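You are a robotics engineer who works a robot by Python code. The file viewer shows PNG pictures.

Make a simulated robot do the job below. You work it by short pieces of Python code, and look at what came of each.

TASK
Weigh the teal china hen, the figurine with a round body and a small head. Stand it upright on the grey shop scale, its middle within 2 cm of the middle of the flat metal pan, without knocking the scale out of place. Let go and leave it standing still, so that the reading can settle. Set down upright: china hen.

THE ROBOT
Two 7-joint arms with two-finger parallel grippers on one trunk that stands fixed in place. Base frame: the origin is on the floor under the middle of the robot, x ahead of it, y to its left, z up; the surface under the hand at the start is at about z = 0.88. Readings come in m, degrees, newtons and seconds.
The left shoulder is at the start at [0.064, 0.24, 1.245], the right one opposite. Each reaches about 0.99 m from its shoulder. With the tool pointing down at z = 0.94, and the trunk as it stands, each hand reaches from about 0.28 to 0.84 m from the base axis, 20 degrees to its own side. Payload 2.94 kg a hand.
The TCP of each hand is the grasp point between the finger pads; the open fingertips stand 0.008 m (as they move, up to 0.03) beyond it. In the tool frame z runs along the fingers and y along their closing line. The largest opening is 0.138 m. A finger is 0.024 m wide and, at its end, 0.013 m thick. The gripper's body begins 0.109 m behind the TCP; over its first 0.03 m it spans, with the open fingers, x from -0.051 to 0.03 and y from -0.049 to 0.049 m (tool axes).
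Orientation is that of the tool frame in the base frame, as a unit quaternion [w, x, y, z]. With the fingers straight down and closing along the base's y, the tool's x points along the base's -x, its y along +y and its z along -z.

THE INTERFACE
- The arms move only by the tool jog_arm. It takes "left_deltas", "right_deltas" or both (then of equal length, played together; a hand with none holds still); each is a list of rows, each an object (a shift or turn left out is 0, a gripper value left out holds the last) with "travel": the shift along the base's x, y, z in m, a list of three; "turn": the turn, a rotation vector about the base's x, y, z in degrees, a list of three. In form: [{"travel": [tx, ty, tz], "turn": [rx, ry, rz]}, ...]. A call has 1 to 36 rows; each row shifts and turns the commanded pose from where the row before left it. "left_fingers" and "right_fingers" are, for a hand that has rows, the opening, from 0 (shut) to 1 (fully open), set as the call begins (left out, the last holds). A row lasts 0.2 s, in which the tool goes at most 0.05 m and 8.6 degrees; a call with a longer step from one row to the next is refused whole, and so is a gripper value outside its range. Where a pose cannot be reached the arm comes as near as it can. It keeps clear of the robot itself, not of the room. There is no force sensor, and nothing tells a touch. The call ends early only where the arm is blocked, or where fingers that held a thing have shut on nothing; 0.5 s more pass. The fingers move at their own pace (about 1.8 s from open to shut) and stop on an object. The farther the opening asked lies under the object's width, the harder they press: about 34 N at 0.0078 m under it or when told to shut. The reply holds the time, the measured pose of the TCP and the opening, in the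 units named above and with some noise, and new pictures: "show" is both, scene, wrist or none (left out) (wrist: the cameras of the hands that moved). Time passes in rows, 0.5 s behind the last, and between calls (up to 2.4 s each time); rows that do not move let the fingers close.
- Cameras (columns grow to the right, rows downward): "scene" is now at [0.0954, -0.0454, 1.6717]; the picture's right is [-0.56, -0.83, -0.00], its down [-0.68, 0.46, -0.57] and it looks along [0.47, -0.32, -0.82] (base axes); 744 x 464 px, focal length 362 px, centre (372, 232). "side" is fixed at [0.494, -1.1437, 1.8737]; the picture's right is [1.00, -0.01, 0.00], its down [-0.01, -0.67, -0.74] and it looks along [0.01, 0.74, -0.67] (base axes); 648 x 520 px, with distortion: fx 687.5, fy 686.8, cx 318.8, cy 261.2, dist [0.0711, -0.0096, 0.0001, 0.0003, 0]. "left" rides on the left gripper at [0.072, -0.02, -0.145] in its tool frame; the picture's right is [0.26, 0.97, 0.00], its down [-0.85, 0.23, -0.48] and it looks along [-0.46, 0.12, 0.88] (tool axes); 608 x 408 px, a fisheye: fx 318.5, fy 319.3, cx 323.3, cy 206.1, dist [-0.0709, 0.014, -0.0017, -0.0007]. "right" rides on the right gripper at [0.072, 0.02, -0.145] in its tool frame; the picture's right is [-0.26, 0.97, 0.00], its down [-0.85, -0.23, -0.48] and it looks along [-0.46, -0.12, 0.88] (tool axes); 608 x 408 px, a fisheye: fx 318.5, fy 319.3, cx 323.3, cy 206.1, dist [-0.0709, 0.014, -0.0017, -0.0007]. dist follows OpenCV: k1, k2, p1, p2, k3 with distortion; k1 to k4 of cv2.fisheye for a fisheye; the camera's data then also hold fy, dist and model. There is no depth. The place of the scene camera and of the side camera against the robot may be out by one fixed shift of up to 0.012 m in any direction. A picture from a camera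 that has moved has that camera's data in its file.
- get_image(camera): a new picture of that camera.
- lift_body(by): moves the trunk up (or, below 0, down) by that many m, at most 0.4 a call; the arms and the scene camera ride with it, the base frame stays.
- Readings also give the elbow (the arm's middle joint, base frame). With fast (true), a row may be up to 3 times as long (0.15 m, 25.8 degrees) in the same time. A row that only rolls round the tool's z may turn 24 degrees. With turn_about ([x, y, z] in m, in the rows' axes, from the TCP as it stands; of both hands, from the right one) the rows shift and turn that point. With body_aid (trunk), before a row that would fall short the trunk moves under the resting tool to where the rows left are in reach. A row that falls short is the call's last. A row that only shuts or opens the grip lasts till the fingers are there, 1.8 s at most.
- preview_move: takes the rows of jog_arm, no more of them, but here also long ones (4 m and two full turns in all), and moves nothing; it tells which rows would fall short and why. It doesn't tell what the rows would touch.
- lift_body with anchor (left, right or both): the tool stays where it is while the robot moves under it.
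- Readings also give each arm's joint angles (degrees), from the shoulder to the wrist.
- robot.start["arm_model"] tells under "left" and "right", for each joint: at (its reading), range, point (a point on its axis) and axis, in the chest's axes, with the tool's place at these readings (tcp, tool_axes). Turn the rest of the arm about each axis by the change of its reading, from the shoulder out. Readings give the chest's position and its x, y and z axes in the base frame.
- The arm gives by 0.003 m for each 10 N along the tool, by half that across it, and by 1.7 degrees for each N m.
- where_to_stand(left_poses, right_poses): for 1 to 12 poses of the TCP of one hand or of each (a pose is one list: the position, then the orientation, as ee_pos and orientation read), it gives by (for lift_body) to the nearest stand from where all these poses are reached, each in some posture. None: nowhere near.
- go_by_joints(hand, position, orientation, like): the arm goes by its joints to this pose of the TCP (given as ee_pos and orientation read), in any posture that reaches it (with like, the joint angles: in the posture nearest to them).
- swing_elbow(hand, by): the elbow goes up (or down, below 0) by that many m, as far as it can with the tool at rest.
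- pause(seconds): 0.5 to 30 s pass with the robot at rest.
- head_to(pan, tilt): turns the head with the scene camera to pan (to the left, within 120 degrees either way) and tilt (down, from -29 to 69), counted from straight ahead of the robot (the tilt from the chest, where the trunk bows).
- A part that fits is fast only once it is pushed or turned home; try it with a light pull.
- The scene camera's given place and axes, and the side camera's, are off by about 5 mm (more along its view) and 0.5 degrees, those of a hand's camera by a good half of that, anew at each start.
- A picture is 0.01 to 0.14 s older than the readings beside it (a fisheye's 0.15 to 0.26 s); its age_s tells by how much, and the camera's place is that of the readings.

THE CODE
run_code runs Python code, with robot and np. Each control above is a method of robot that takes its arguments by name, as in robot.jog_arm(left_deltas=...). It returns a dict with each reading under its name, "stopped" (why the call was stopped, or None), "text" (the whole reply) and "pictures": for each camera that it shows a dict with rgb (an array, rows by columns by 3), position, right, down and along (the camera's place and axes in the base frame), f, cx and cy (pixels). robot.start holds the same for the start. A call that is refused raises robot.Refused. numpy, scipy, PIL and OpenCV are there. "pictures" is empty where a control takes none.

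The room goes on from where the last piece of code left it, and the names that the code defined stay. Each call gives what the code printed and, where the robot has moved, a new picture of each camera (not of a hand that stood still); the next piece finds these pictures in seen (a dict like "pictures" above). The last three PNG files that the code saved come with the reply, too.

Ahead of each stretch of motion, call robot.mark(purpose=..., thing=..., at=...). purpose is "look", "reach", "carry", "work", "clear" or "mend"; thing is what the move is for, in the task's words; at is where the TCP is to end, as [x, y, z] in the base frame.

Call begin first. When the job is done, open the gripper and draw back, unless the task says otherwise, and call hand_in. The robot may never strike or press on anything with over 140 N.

Request:
begin()

```text
The code runs in /workdir/runs/start0.
time_s: 0.0
left_ee_pos: [0.589, 0.005, 1.2841]
left_orientation: [0.001, -0.001, 1.0, 0.001]
left_width: 0.1381
left_joint angles: [110.5, 33.8, -55.2, 76.7, 106.5, -115.2, 73.8]
left_elbow: [0.41, 0.2762, 1.3877]
right_ee_pos: [0.389, -0.3307, 1.1955]
right_orientation: [0.0, 0.0, 1.0, 0.001]
right_width: 0.1381
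right_joint angles: [67.3, 87.2, -28.5, 112.3, -69.4, 115.2, -131.8]
right_elbow: [0.2087, -0.5842, 1.2954]
trunk travel left (down, up): [-0.39, 0.344]
chest position: [0.0229, -0.0002, 1.2199]
chest axes: [[0.9981, 0.0, -0.0617], [0.0, 1.0, 0.0003], [0.0617, -0.0003, 0.9981]]
head pan, tilt: [-34.0, 55.5]
at 0 s; pictures: scene, right, left, side
```

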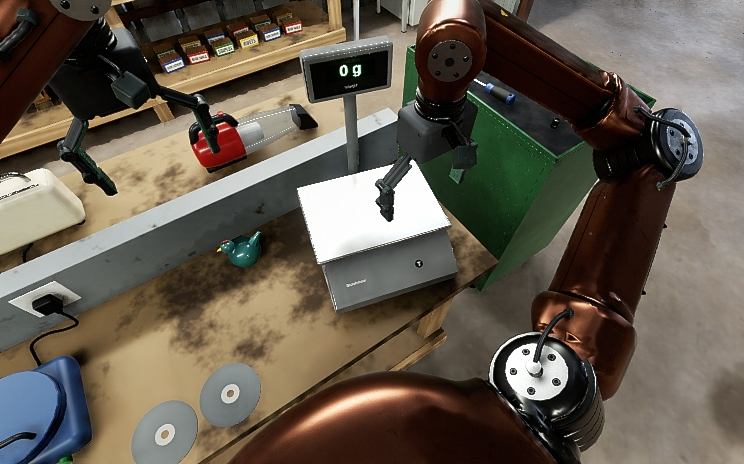

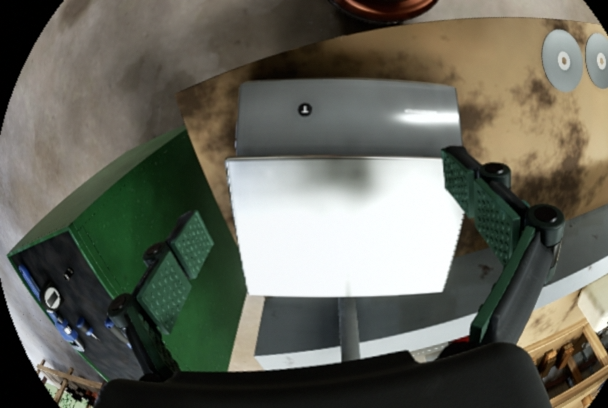

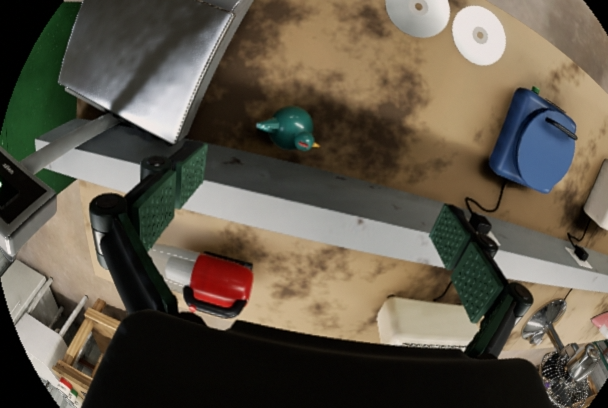

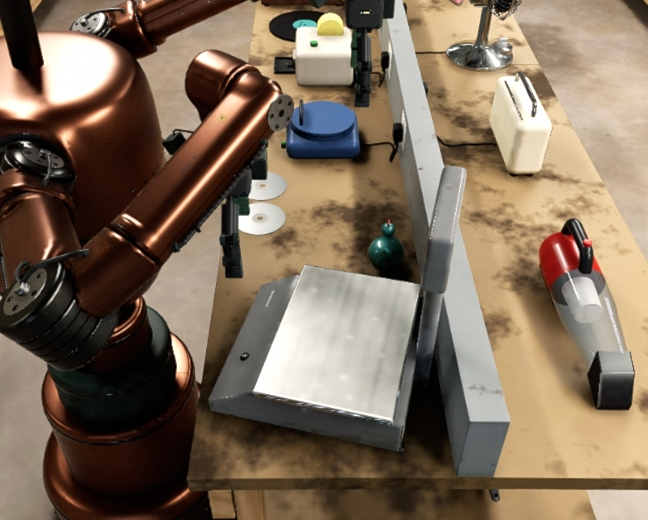

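```python
import cv2
from PIL import Image
print(robot.start.keys())
P=robot.start['pictures']
for k,v in P.items():
    print(k,{a:(b if a!='rgb' else b.shape) for a,b in v.items()})
print(robot.start['arm_model'])
def crop(pic,box,s,name):
    im=Image.fromarray(pic['rgb']).crop(box)
    im=im.resize((im.width*s,im.height*s),Image.BICUBIC); im.save(name)
crop(P['scene'],(200,210,290,290),10,'a.png')
crop(P['left'],(240,85,340,175),10,'b.png')
crop(P['side'],(345,200,435,290),10,'c.png')
```

```text
dict_keys(['stopped', 'text', 'time_s', 'left_ee_pos', 'left_orientation', 'left_width', 'left_joint angles', 'left_elbow', 'right_ee_pos', 'right_orientation', 'right_width', 'right_joint angles', 'right_elbow', 'trunk travel left (down, up)', 'chest position', 'chest axes', 'head pan, tilt', 'pictures', 'arm_model'])
scene {'position': array([ 0.0954, -0.0454,  1.6717]), 'right': array([-5.589e-01, -8.292e-01, -1.000e-04]), 'down': array([-0.6839,  0.461 , -0.5654]), 'along': array([ 0.4689, -0.316 , -0.8248]), 'f': 362.4, 'cx': 372.0, 'cy': 232.0, 'age_s': 0.02, 'rgb': (464, 744, 3)}
right {'position': array([ 0.3157, -0.3121,  1.3402]), 'right': array([ 2.617e-01,  9.652e-01, -3.000e-04]), 'down': array([ 0.8493, -0.2301,  0.4752]), 'along': array([ 0.4586, -0.1246, -0.8798]), 'f': 318.5, 'cx': 323.3, 'cy': 206.1, 'fy': 319.3, 'dist': array([-0.0709,  0.014 , -0.0017, -0.0007]), 'model': 'fisheye', 'age_s': 0.244, 'rgb': (408, 608, 3)}
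left {'position': array([ 0.5183, -0.0159,  1.4299]), 'right': array([-2.639e-01,  9.645e-01, -8.000e-04]), 'down': array([0.8479, 0.2324, 0.4765]), 'along': array([ 0.4599,  0.1251, -0.8791]), 'f': 318.5, 'cx': 323.3, 'cy': 206.1, 'fy': 319.3, 'dist': array([-0.0709,  0.014 , -0.0017, -0.0007]), 'model': 'fisheye', 'age_s': 0.208, 'rgb': (408, 608, 3)}
side {'position': array([ 0.494 , -1.1437,  1.8737]), 'right': array([ 0.9999, -0.0122,  0.    ]), 'down': array([-0.0081, -0.6682, -0.7439]), 'along': array([ 0.009 ,  0.7439, -0.6683]), 'f': 687.5, 'cx': 318.8, 'cy': 261.2, 'fy': 686.8, 'dist': array([ 0.0711, -0.0096,  0.0001,  0.0003,  0.    ]), 'model': 'radial', 'age_s': 0.091, 'rgb': (520, 648, 3)}
{'left': {'at': [110.48, 33.77, -55.19, 76.68, 106.53, -115.17, 73.85], 'range': [[-66.0, 170.0], [-23.0, 147.0], [-147.0, 147.0], [2.0, 144.0], [-164.0, 164.0], [-115.0, 115.0], [-172.0, 172.0]], 'point': [[0.0196, 0.1753, 0.0001], [0.0401, 0.2405, 0.0282], [0.1409, 0.26, 0.0737], [0.3768, 0.2759, 0.1912], [0.4293, 0.192, 0.2498], [0.5452, 0.0062, 0.3572], [0.5486, 0.0061, 0.3023]], 'axis': [[0.0001, -0.9554, -0.2952], [-0.3502, -0.2766, 0.8949], [-0.8977, -0.1737, -0.4049], [0.4402, -0.3124, -0.8418], [-0.226, 0.8688, -0.4406], [-0.9583, -0.2794, -0.0593], [-0.062, 0.0006, 0.9981]], 'slides': [False, False, False, False, False, False, False], 'tcp': [0.5611, 0.006, 0.1007], 'tool_axes': [[-0.9981, -0.0012, -0.062], [-0.0012, 1.0, -0.0007], [0.062, -0.0006, -0.9981]]}, 'right': {'at': [67.28, 87.25, -28.45, 112.35, -69.44, 115.16, -131.85], 'range': [[-66.0, 170.0], [-23.0, 147.0], [-147.0, 147.0], [2.0, 144.0], [-164.0, 164.0], [-115.0, 115.0], [-172.0, 172.0]], 'point': [[0.0196, -0.1746, 0.0002], [0.0397, -0.2446, 0.013], [0.0751, -0.3498, 0.0301], [0.1814, -0.5845,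 0.0878], [0.2634, -0.5332, 0.1501], [0.3502, -0.331, 0.2556], [0.3536, -0.331, 0.2007]], 'axis': [[-0.0001, -0.9553, 0.2958], [-0.3859, -0.2728, -0.8813], [0.3145, -0.9369, 0.1523], [-0.5786, -0.062, 0.8132], [0.5764, 0.6743, 0.4616], [-0.7435, 0.6671, -0.0462], [0.0618, -0.0002, -0.9981]], 'slides': [False, False, False, False, False, False, False], 'tcp': [0.366, -0.3311, -0.0009], 'tool_axes': [[-0.9981, 0.0, -0.0618], [0.0, 1.0, -0.0002], [0.0618, -0.0002, -0.9981]]}}
at 0 s; pictures: a.png, b.png, c.png
```

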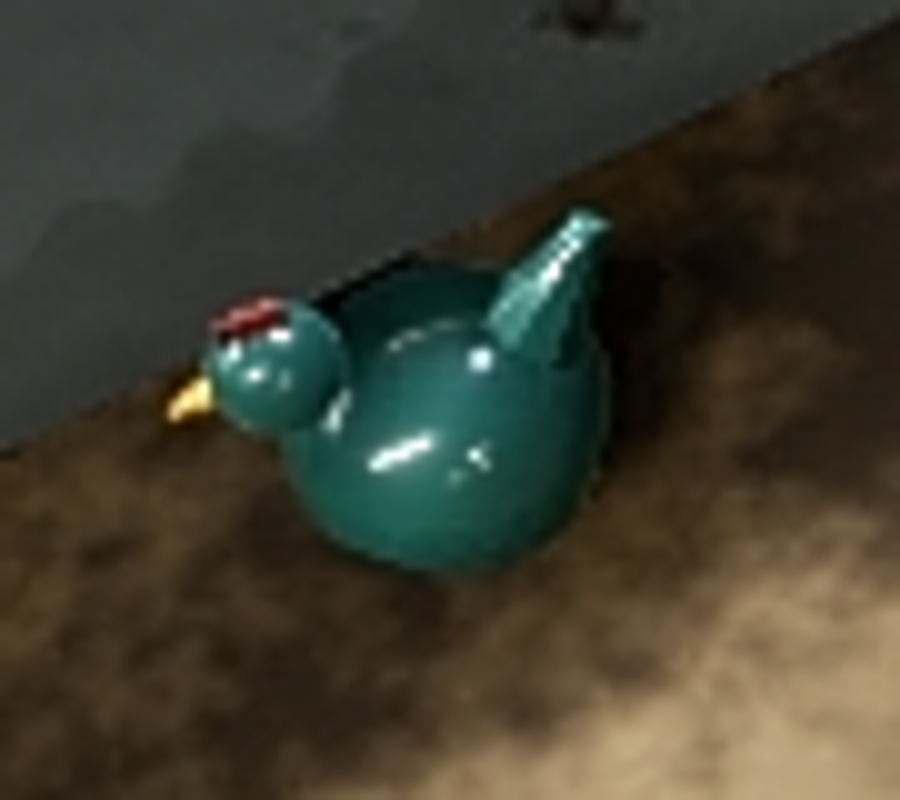

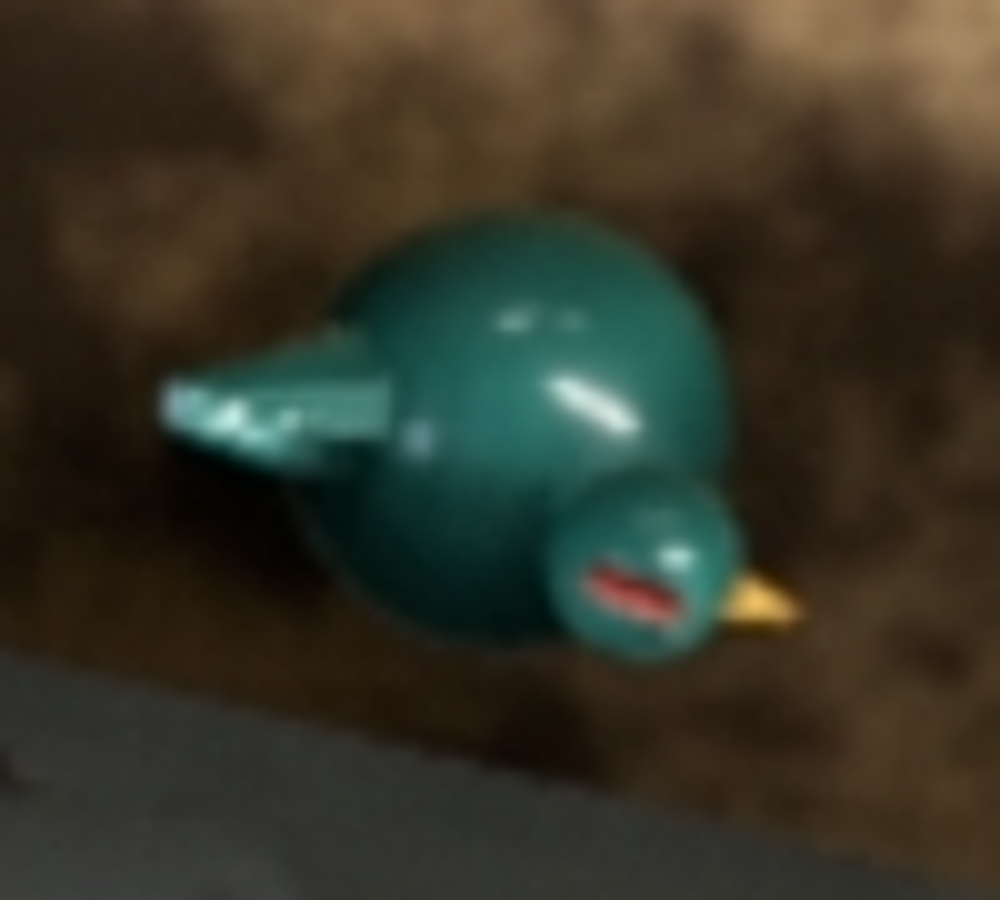

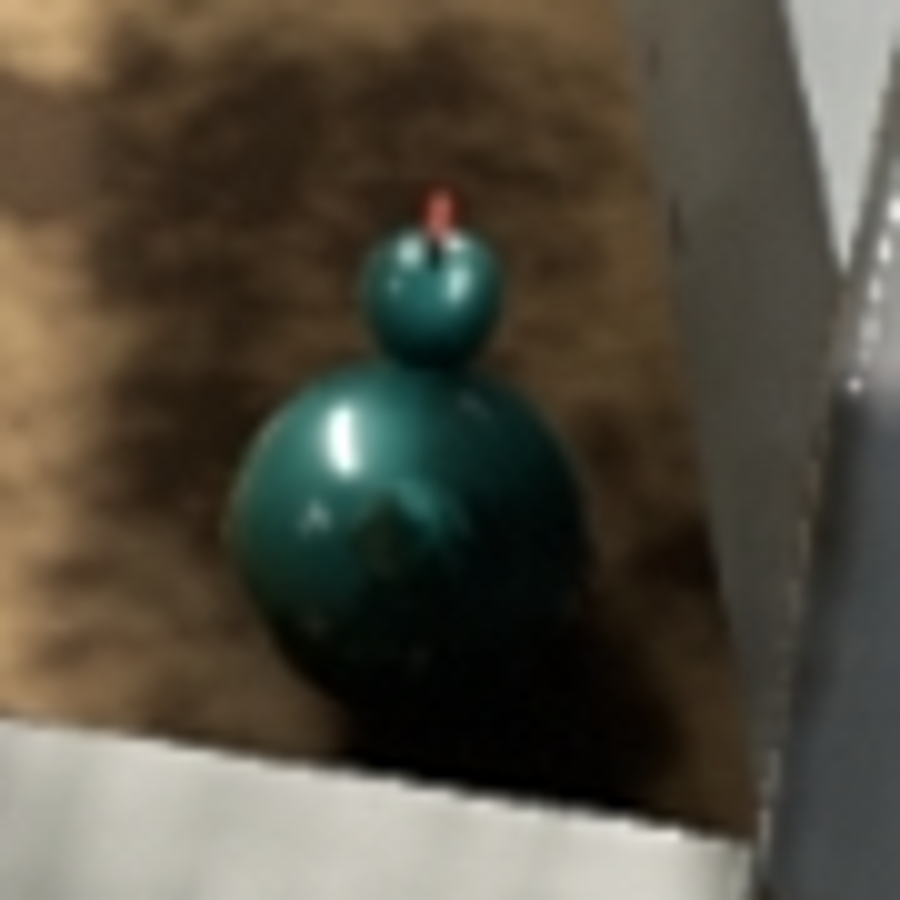

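```python
from scipy.spatial.transform import Rotation as Rot
def KD(p): return np.array([[p['f'],0,p['cx']],[0,p.get('fy',p['f']),p['cy']],[0,0,1.]]), np.array(p.get('dist',[0,0,0,0,0]),float)
def RR(p): return np.stack([p['right'],p['down'],p['along']],1)
def ray(p,uv):
    K,D=KD(p); a=np.array([[uv]],float)
    n=(cv2.fisheye.undistortPoints(a,K,D) if p.get('model')=='fisheye' else cv2.undistortPoints(a,K,D)).ravel()
    d=RR(p)@np.array([n[0],n[1],1]); return np.array(p['position']),d/np.linalg.norm(d)
def proj(p,X):
    K,D=KD(p); X=np.atleast_2d(X); c=((X-p['position'])@RR(p)).reshape(-1,1,3)
    f=cv2.fisheye.projectPoints if p.get('model')=='fisheye' else cv2.projectPoints
    return f(c,np.zeros(3),np.zeros(3),K,D)[0].reshape(-1,2)
def tri(obs):
    A=np.zeros((3,3));b=np.zeros(3);rs=[ray(p,uv) for p,uv in obs]
    for o,d in rs:
        M=np.eye(3)-np.outer(d,d);A+=M;b+=M@o
    X=np.linalg.solve(A,b)
    return X.round(4),[round(float(np.linalg.norm(np.cross(X-o,d))),4) for o,d in rs]
def onz(p,uv,z):
    o,d=ray(p,uv); return (o+d*(z-o[2])/d[2]).round(4)
sc,L,Rr,sd=P['scene'],P['left'],P['right'],P['side']
def c(box,s,u,v): return (box[0]+u/s-.5,box[1]+v/s-.5)
A=lambda u,v:(sc,c((200,210),10,u,v));B=lambda u,v:(L,c((240,85),10,u,v));C=lambda u,v:(sd,c((345,200),10,u,v))
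print('body',tri([A(447,418),B(512,428),C(410,538)]))
print('head',tri([A(277,367),B(645,565),C(432,295)]))
print('comb',tri([A(247,315),B(633,592),C(440,208)]))
print('beak',tri([A(168,417),B(803,612)]))
print('tail',tri([A(590,222),B(170,405),C(380,540)]))
for o,r in ((A(447,418),16.2),(B(512,428),22),(C(410,538),18)):
    X=tri([A(447,418),B(512,428),C(410,538)])[0]
    p,uv=o; d0=ray(p,(uv[0]-r,uv[1]))[1];d1=ray(p,(uv[0]+r,uv[1]))[1]
    print('dia',np.arccos(d0@d1)*np.linalg.norm(X-p['position']))
crop(sc,(280,140,480,330),5,'a.png')
crop(Rr,(200,60,490,320),4,'b.png')
crop(sd,(190,240,530,490),3,'c.png')
```

```text
body (array([ 0.656 , -0.0401,  0.9068]), [0.005, 0.0072, 0.0067])
head (array([ 0.6598, -0.0128,  0.9512]), [0.0045, 0.0074, 0.0065])
comb (array([ 0.6585, -0.0135,  0.9749]), [0.0042, 0.0062, 0.0051])
beak (array([0.6685, 0.0143, 0.9439]), [0.0047, 0.0047])
tail (array([ 0.6482, -0.0914,  0.9555]), [0.0064, 0.0097, 0.0133])
dia 0.07530038039044161
dia 0.07454873595584981
dia 0.07638194912585479
at 0 s; pictures: a.png, b.png, c.png
```

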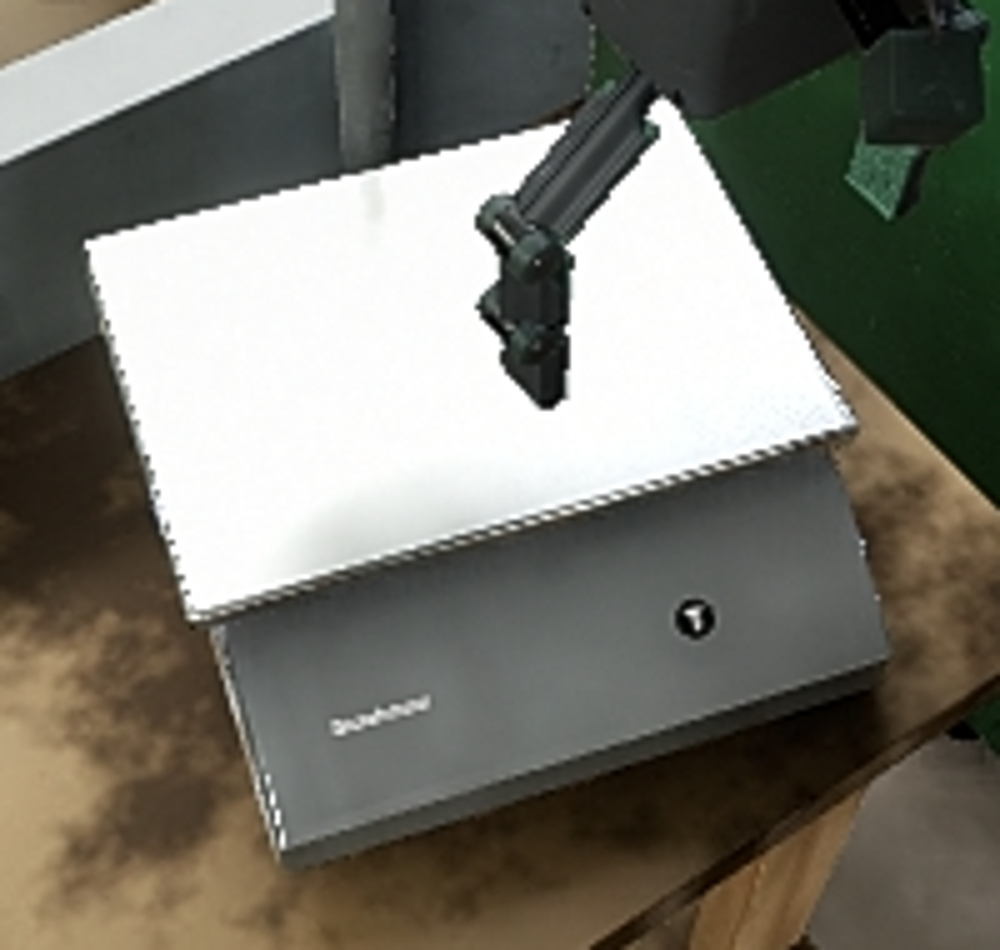

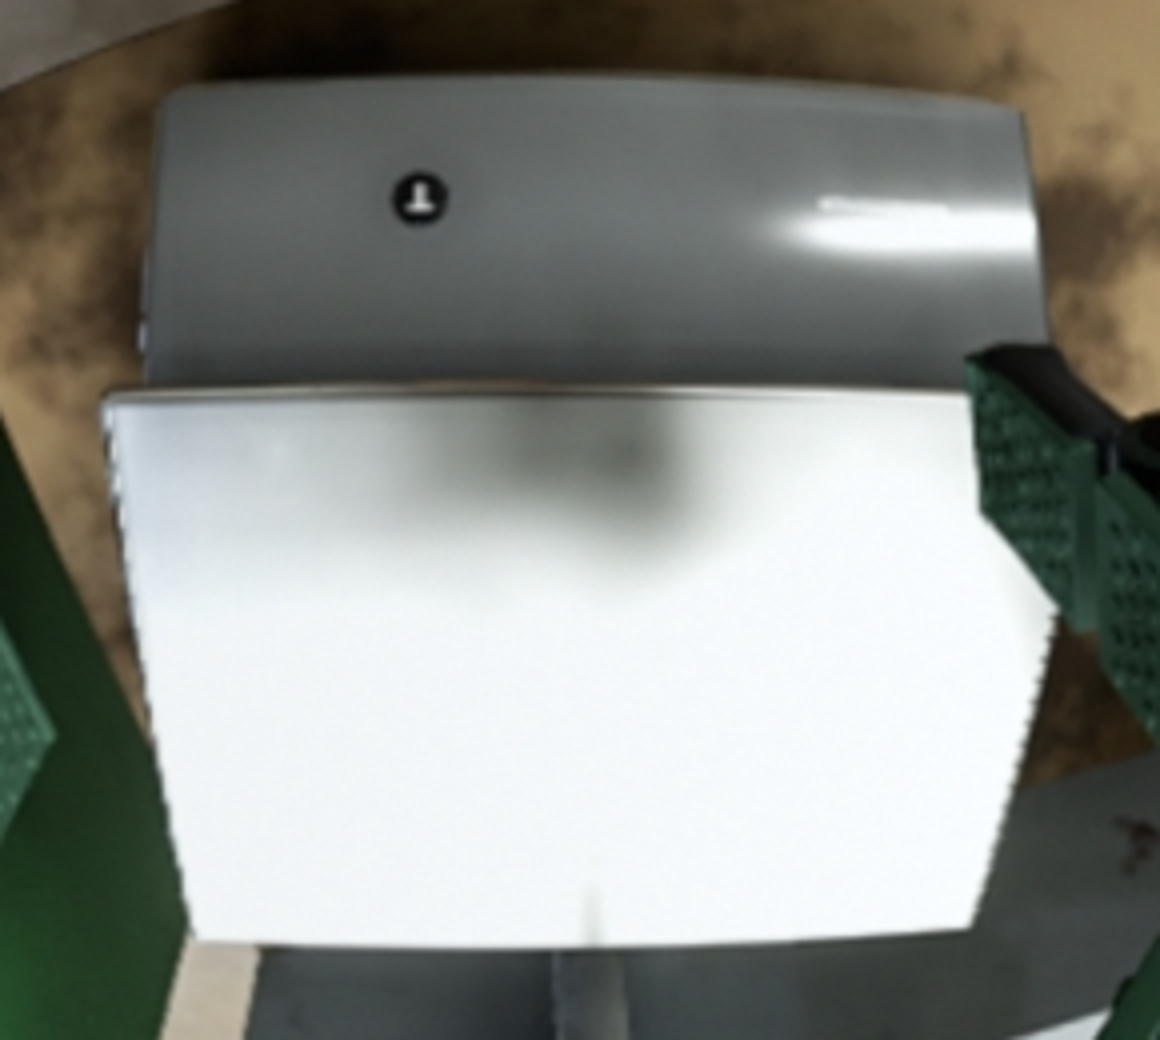

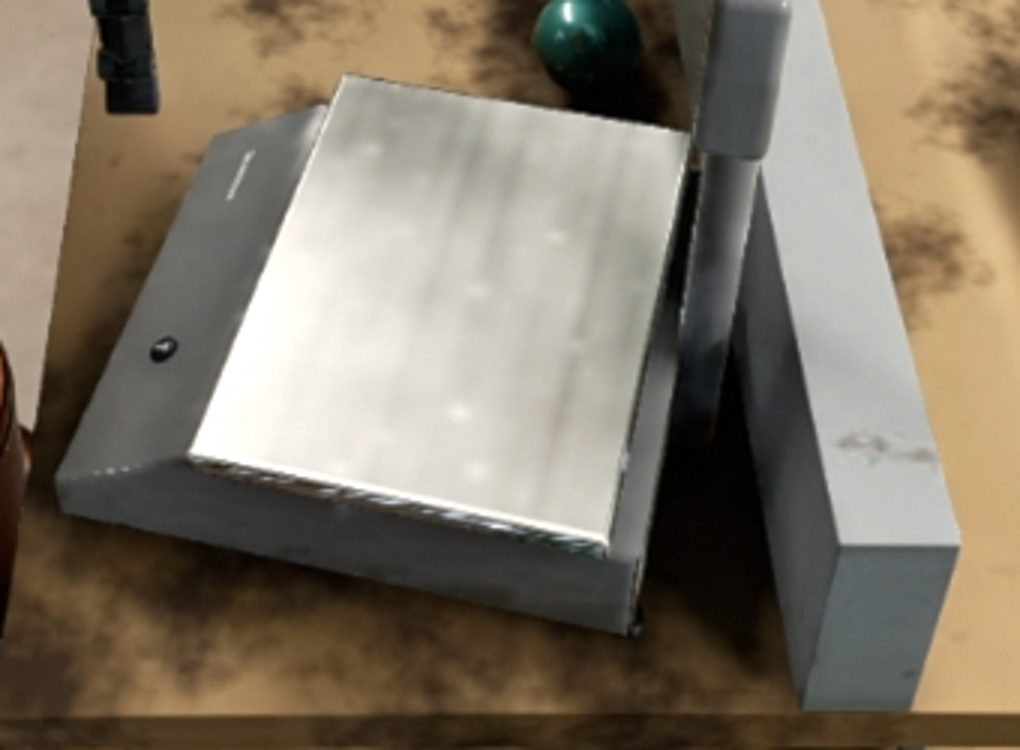

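```python
crop(L,(0,0,300,260),4,'a.png')
crop(sc,(280,20,430,190),6,'b.png')
crop(sd,(220,130,520,310),4,'c.png')
A=lambda u,v:(sc,c((280,140),5,u,v));B=lambda u,v:(Rr,c((200,60),4,u,v));C=lambda u,v:(sd,c((190,240),3,u,v))
pan={'FL':[A(86,243),B(972,927),C(689,133)],'NL':[A(192,613),C(344,75)],'NR':[A(857,424),B(106,403),C(190,456)],'FR':[A(668,98),B(195,940),C(607,541)],'T':[A(695,618),B(420,198),C(163,348)]}
for k,v in pan.items(): print(k,tri(v))
```

```text
FL (array([ 0.6927, -0.2222,  0.9936]), [0.0022, 0.0055, 0.0049])
NL (array([ 0.4801, -0.1667,  0.9898]), [0.0028, 0.0028])
NR (array([ 0.401 , -0.4654,  0.9893]), [0.0051, 0.0083, 0.0038])
FR (array([ 0.6151, -0.5216,  0.9911]), [0.0044, 0.0065, 0.0032])
T (array([ 0.3763, -0.3583,  0.9511]), [0.0033, 0.0066, 0.0037])
at 0 s; pictures: a.png, b.png, c.png
```

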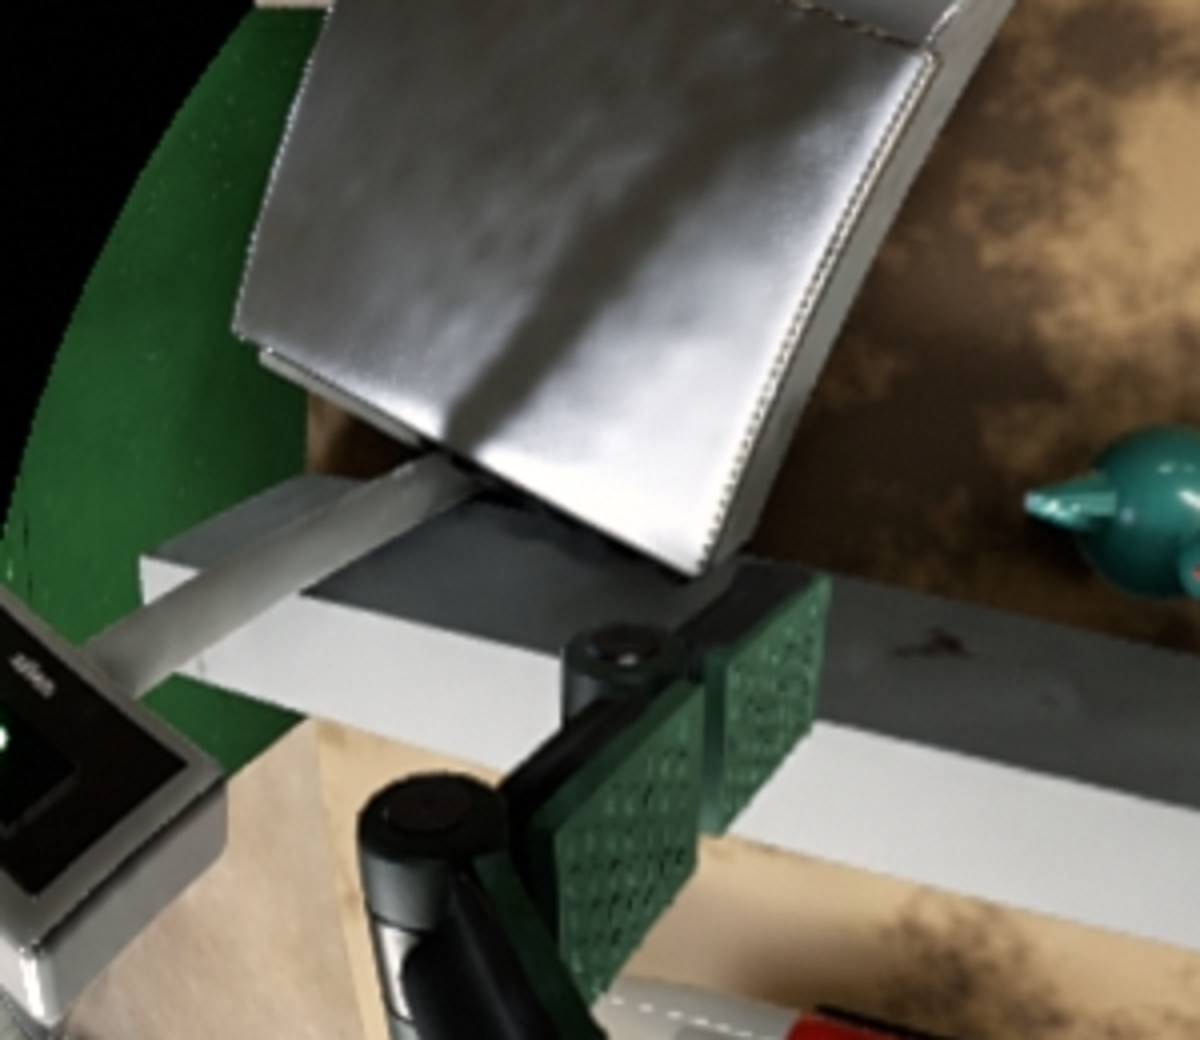

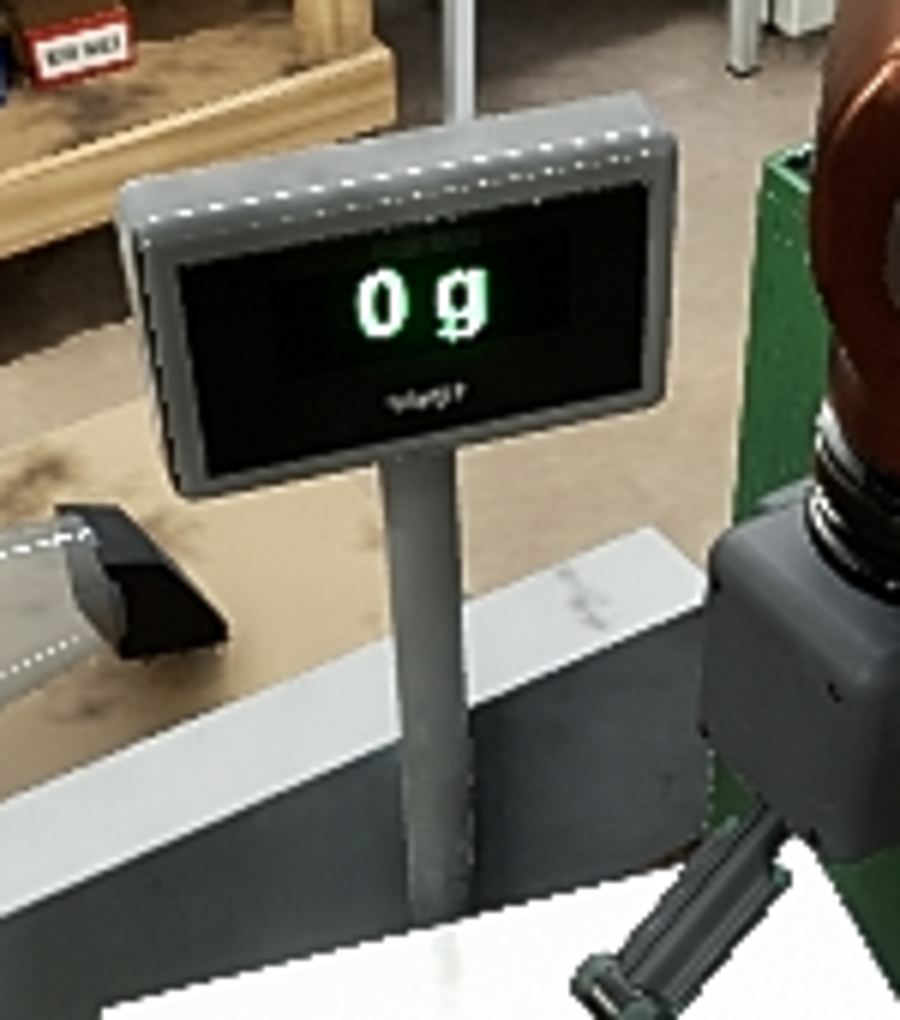

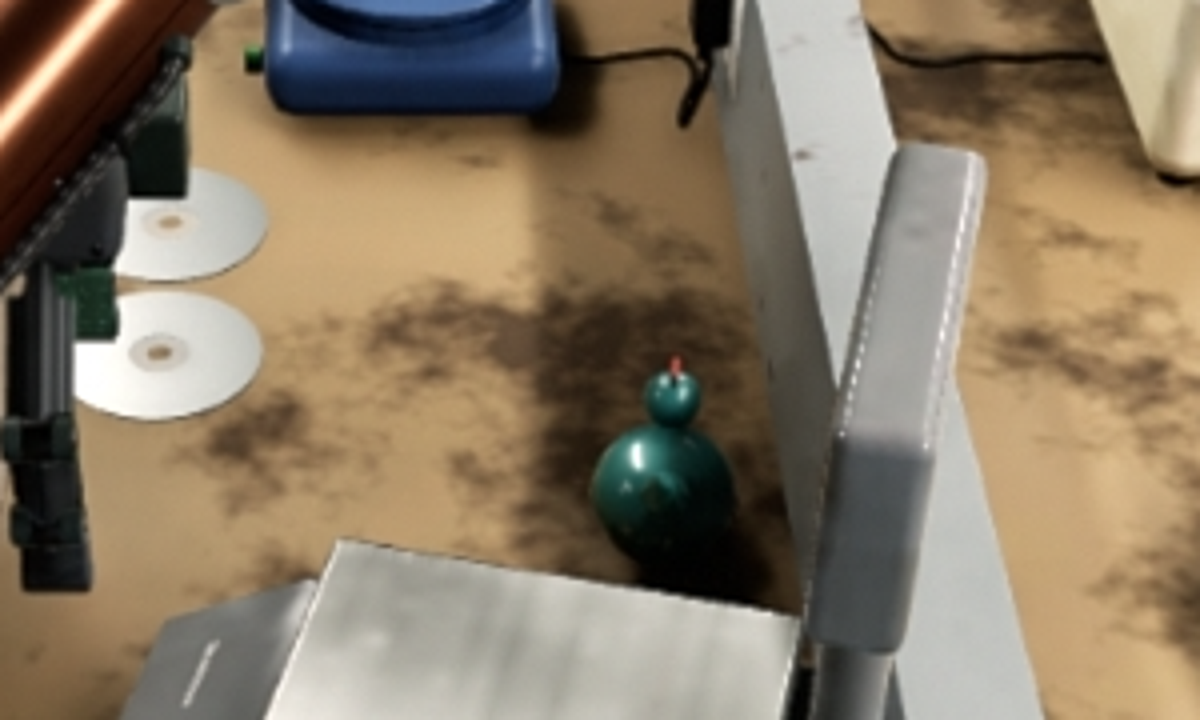

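```python
def multi(items,name):
    ims=[Image.fromarray(p['rgb']).crop(b).resize(((b[2]-b[0])*s,(b[3]-b[1])*s),Image.BICUBIC) for p,b,s in items]
    W=sum(i.width for i in ims);H=max(i.height for i in ims);o=Image.new('RGB',(W,H));x=0
    for i in ims:o.paste(i,(x,0));x+=i.width
    o.save(name)
multi([(sc,(140,370,260,460),5),(L,(400,0,500,60),5)],'a.png')
crop(Rr,(488,0,608,120),6,'b.png')
crop(sc,(0,100,420,380),3,'c.png')
```

```text
at 0 s; pictures: a.png, b.png, c.png
```

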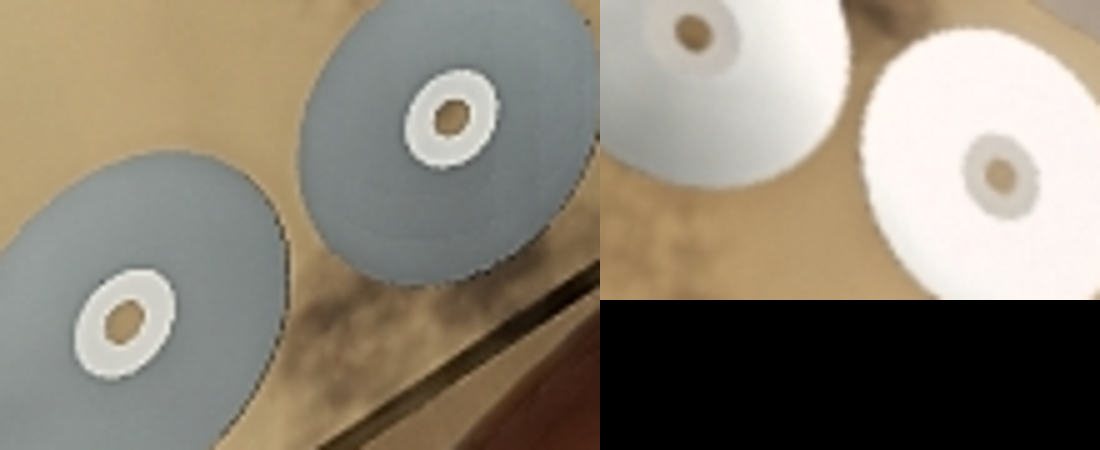

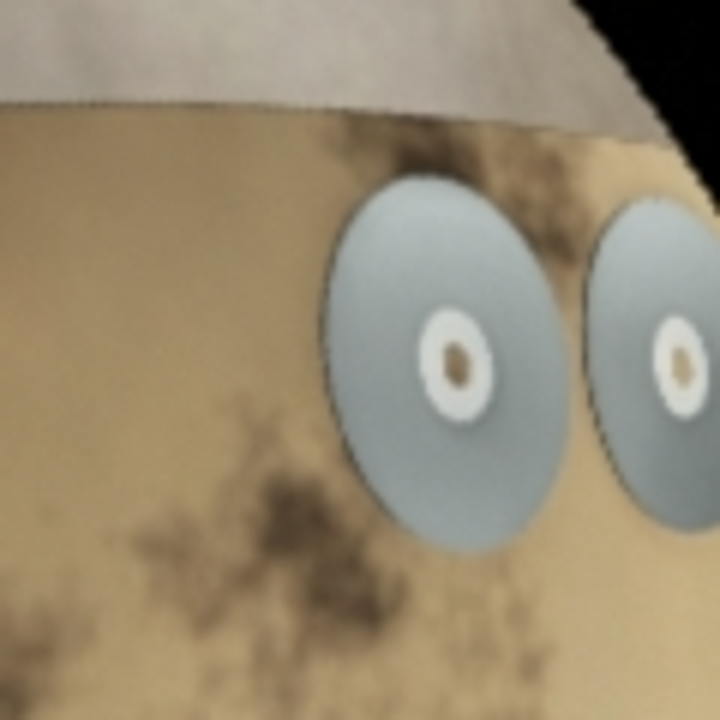

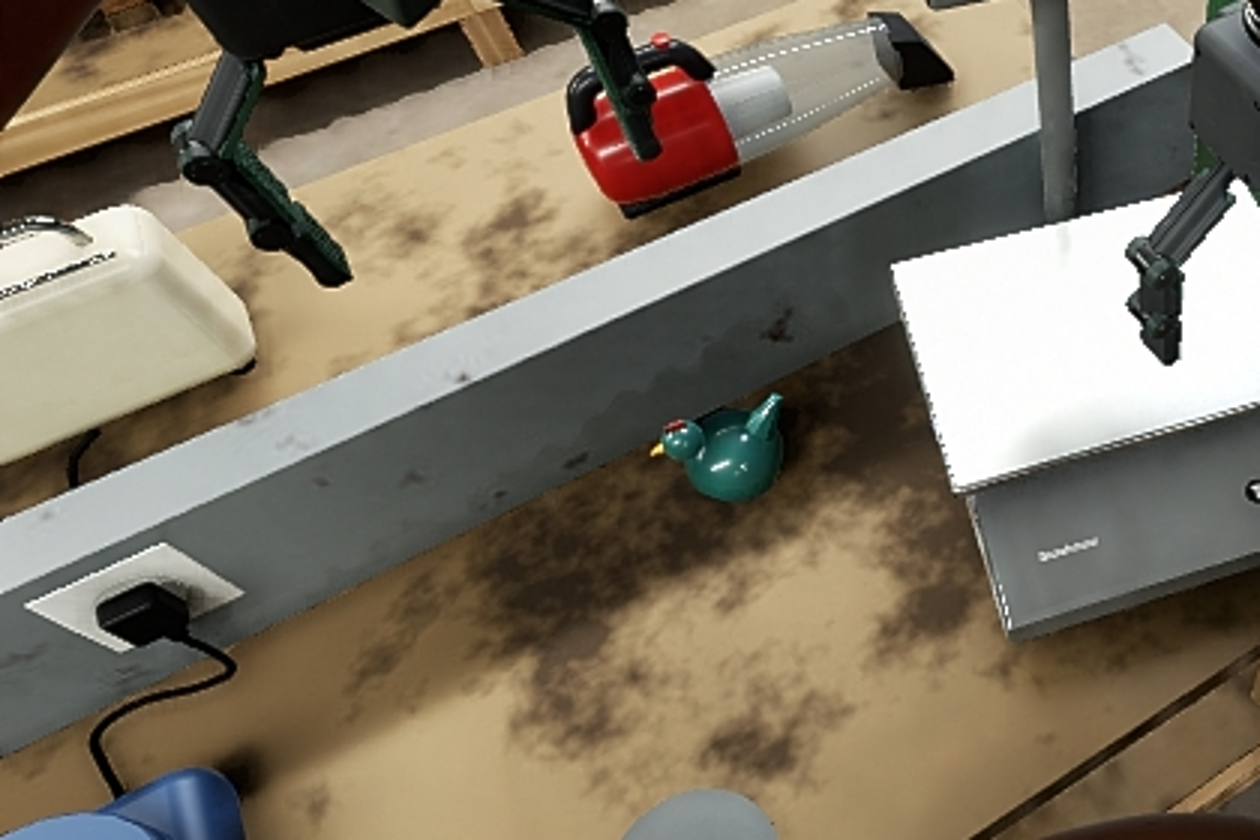

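```python
from scipy.optimize import least_squares
O={}
def add(n,cam,box,s,u,v): O.setdefault(n,[]).append((cam,c(box,s,u,v)))
for n,a,b,d in (('body',(447,418),(512,428),(410,538)),('head',(277,367),(645,565),(432,295)),('comb',(247,315),(633,592),(440,210)),('beak',(168,417),(803,612),None),('tail',(590,222),(170,405),None)):
    add(n,'scene',(200,210),10,*a);add(n,'left',(240,85),10,*b)
    if d: add(n,'side',(345,200),10,*d)
nm={id(sc):'scene',id(Rr):'right',id(sd):'side'}
for k,v in pan.items():
    for p,uv in v: O.setdefault(k,[]).append((nm[id(p)],uv))
add('FL','left',(0,0),4,698,575);add('NL','left',(0,0),4,930,55);add('FR','left',(0,0),4,236,330)
add('cd1','scene',(140,370),5,452,118);add('cd2','scene',(140,370),5,124,323)
add('cd1','left',(400,0),5,93,33);add('cd2','left',(400,0),5,401,176)
add('cd1','right',(488,0),6,457,365);add('cd2','right',(488,0),6,682,367)
add('cd1','side',(220,130),4,159,352);add('cd2','side',(220,130),4,170,222)
add('wallfar','scene',(280,20),6,652,525);add('wallfar','side',(190,240),3,960,546)
add('wallnear','side',(190,240),3,839,546);add('wallnear','left',(0,0),4,141,556);O['wallnear'].append(('right',(255,356)))
add('spot','scene',(0,100),3,461,377);add('spot','side',(220,130),4,803,154)
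add('spot2','scene',(0,100),3,778,328);add('spot2','left',(0,0),4,938,642)
add('dBL','scene',(280,20),6,209,478);add('dBL','left',(0,0),4,188,767)
add('dTL','scene',(280,20),6,178,266);add('dTL','left',(0,0),4,35,897)
def adj(p,x):
    q=dict(p);R=Rot.from_rotvec(x[3:]).as_matrix()
    q['position']=p['position']+x[:3]
    for k in('right','down','along'):q[k]=R@p[k]
    return q
cams=['scene','side','left','right'];names=list(O)
X0=np.array([tri([(P[cn],uv) for cn,uv in O[n]])[0] for n in names])
sig={'scene':(.007,.5),'side':(.007,.5),'left':(.0025,.3),'right':(.0025,.3)}
def res(x):
    cs={cn:adj(P[cn],x[6*i:6*i+6]) for i,cn in enumerate(cams)};X=x[24:].reshape(-1,3);r=[]
    for i,cn in enumerate(cams): r+=list(x[6*i:6*i+3]/sig[cn][0])+list(np.degrees(x[6*i+3:6*i+6])/sig[cn][1])
    for n,Xi in zip(names,X):
        for cn,uv in O[n]: r+=list((proj(cs[cn],Xi)[0]-uv)/.6)
    d=dict(zip(names,X))
    r+=[(d[k][2]-d['FL'][2])/.001 for k in('NL','NR','FR')]+[(d['cd1'][2]-d['cd2'][2])/.001]+[(d[k][2]-d['spot'][2])/.001 for k in('wallfar','wallnear')]
    return np.array(r)
s=least_squares(res,np.r_[np.zeros(24),X0.ravel()],loss='soft_l1',x_scale=.01)
CS={cn:adj(P[cn],s.x[6*i:6*i+6]) for i,cn in enumerate(cams)}
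for i,cn in enumerate(cams):print(cn,s.x[6*i:6*i+3].round(4),np.degrees(s.x[6*i+3:6*i+6]).round(2))
W=dict(zip(names,s.x[24:].reshape(-1,3)))
for n in names:print(n,W[n].round(4),[np.linalg.norm(proj(CS[cn],W[n])[0]-uv).round(1) for cn,uv in O[n]])
print('pan',np.mean([W[k] for k in('FL','NL','NR','FR')],0))
zt=W['cd1'][2]-.001
for uv in((0,650),(500,768),(950,890)):print('wall foot',onz(CS['left'],c((240,85),10,*uv),zt))
for uv in((0,455),(450,235),(900,10)):print('wall foot',onz(CS['scene'],c((200,210),10,*uv),zt))
for uv in((820,718),(1200,808)):print('wall top',onz(CS['left'],c((0,0),4,*uv),W['spot'][2]))
```

```text
scene [ 0.0053  0.002  -0.007 ] [0.14 0.03 0.42]
side [ 0.0061 -0.0011  0.0043] [-0.07 -0.28  0.07]
left [-0.0007 -0.001   0.0034] [-0.03  0.2  -0.12]
right [-0.0004  0.0009 -0.0027] [-0.28  0.02 -0.1 ]
body [ 0.6604 -0.0364  0.9025] [np.float64(0.4), np.float64(0.3), np.float64(0.1)]
head [ 0.6645 -0.0089  0.9469] [np.float64(0.2), np.float64(0.2), np.float64(0.1)]
comb [ 0.6629 -0.0098  0.9705] [np.float64(0.1), np.float64(0.3), np.float64(0.7)]
beak [0.6669 0.0175 0.9443] [np.float64(0.2), np.float64(0.1)]
tail [ 0.6539 -0.0871  0.9572] [np.float64(0.4), np.float64(0.3)]
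FL [ 0.7034 -0.216   0.9831] [np.float64(0.4), np.float64(0.3), np.float64(0.3), np.float64(0.4)]
NL [ 0.4872 -0.1592  0.983 ] [np.float64(0.5), np.float64(0.4), np.float64(0.2)]
NR [ 0.4067 -0.4624  0.9831] [np.float64(0.4), np.float64(0.4), np.float64(0.2)]
FR [ 0.6235 -0.5187  0.9831] [np.float64(0.0), np.float64(1.4), np.float64(0.6), np.float64(0.7)]
T [ 0.3815 -0.3554  0.9445] [np.float64(0.2), np.float64(0.2), np.float64(0.2)]
cd1 [0.3799 0.1173 0.879 ] [np.float64(0.2), np.float64(0.2), np.float64(0.2), np.float64(0.2)]
cd2 [0.3798 0.2478 0.8788] [np.float64(0.2), np.float64(0.3), np.float64(0.2), np.float64(0.1)]
wallfar [ 0.789  -0.5525  1.0284] [np.float64(0.1), np.float64(0.0)]
wallnear [ 0.731  -0.5516  1.028 ] [np.float64(0.5), np.float64(0.3), np.float64(0.9)]
spot [0.7388 0.1005 1.0283] [np.float64(0.4), np.float64(0.3)]
spot2 [ 0.7238 -0.1152  0.9491] [np.float64(0.1), np.float64(0.1)]
dBL [ 0.6982 -0.2981  1.2096] [np.float64(0.4), np.float64(0.2)]
dTL [ 0.698  -0.2984  1.2843] [np.float64(0.1), np.float64(0.1)]
pan [ 0.55520909 -0.33908044  0.98308107]
wall foot [ 0.7308 -0.1223  0.878 ]
wall foot [ 0.731  -0.0244  0.878 ]
wall foot [0.733  0.0633 0.878 ]
wall foot [0.7317 0.0619 0.878 ]
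wall foot [ 0.732  -0.0587  0.878 ]
wall foot [ 0.734  -0.1903  0.878 ]
wall top [ 0.7299 -0.1397  1.0283]
wall top [0.7295 0.0051 1.0283]
at 0 s; pictures: none, as the robot has not moved
```

```python
def TR(q): return Rot.from_quat([q[1],q[2],q[3],q[0]])
def grid(p,box,s,pos,R,name,x=0.012):
    im=np.array(Image.fromarray(p['rgb']).crop(box).resize(((box[2]-box[0])*s,(box[3]-box[1])*s),Image.BICUBIC))
    im=(255*(im/255.)**.6).astype(np.uint8)
    for y in np.arange(-.12,.121,.02):
        for z in np.arange(-.16,.021,.02):
            uv=(proj(p,pos+R.apply([x,y,z]))[0]+.5-box[:2])*s
            cv2.circle(im,tuple(int(a) for a in uv),2,(255,0,0) if abs(z)>1e-6 and abs(y)>1e-6 else (255,255,0),-1)
    Image.fromarray(im).save(name)
S=robot.start
grid(CS['scene'],(40,20,240,210),6,np.array(S['left_ee_pos']),TR(S['left_orientation']),'a.png')
grid(CS['scene'],(360,0,500,230),5,np.array(S['right_ee_pos']),TR(S['right_orientation']),'b.png')
multi([(sd,(150,40,310,290),4),(sd,(330,0,410,120),6)],'c.png')
```

```text
at 0 s; pictures: a.png, b.png, c.png
```

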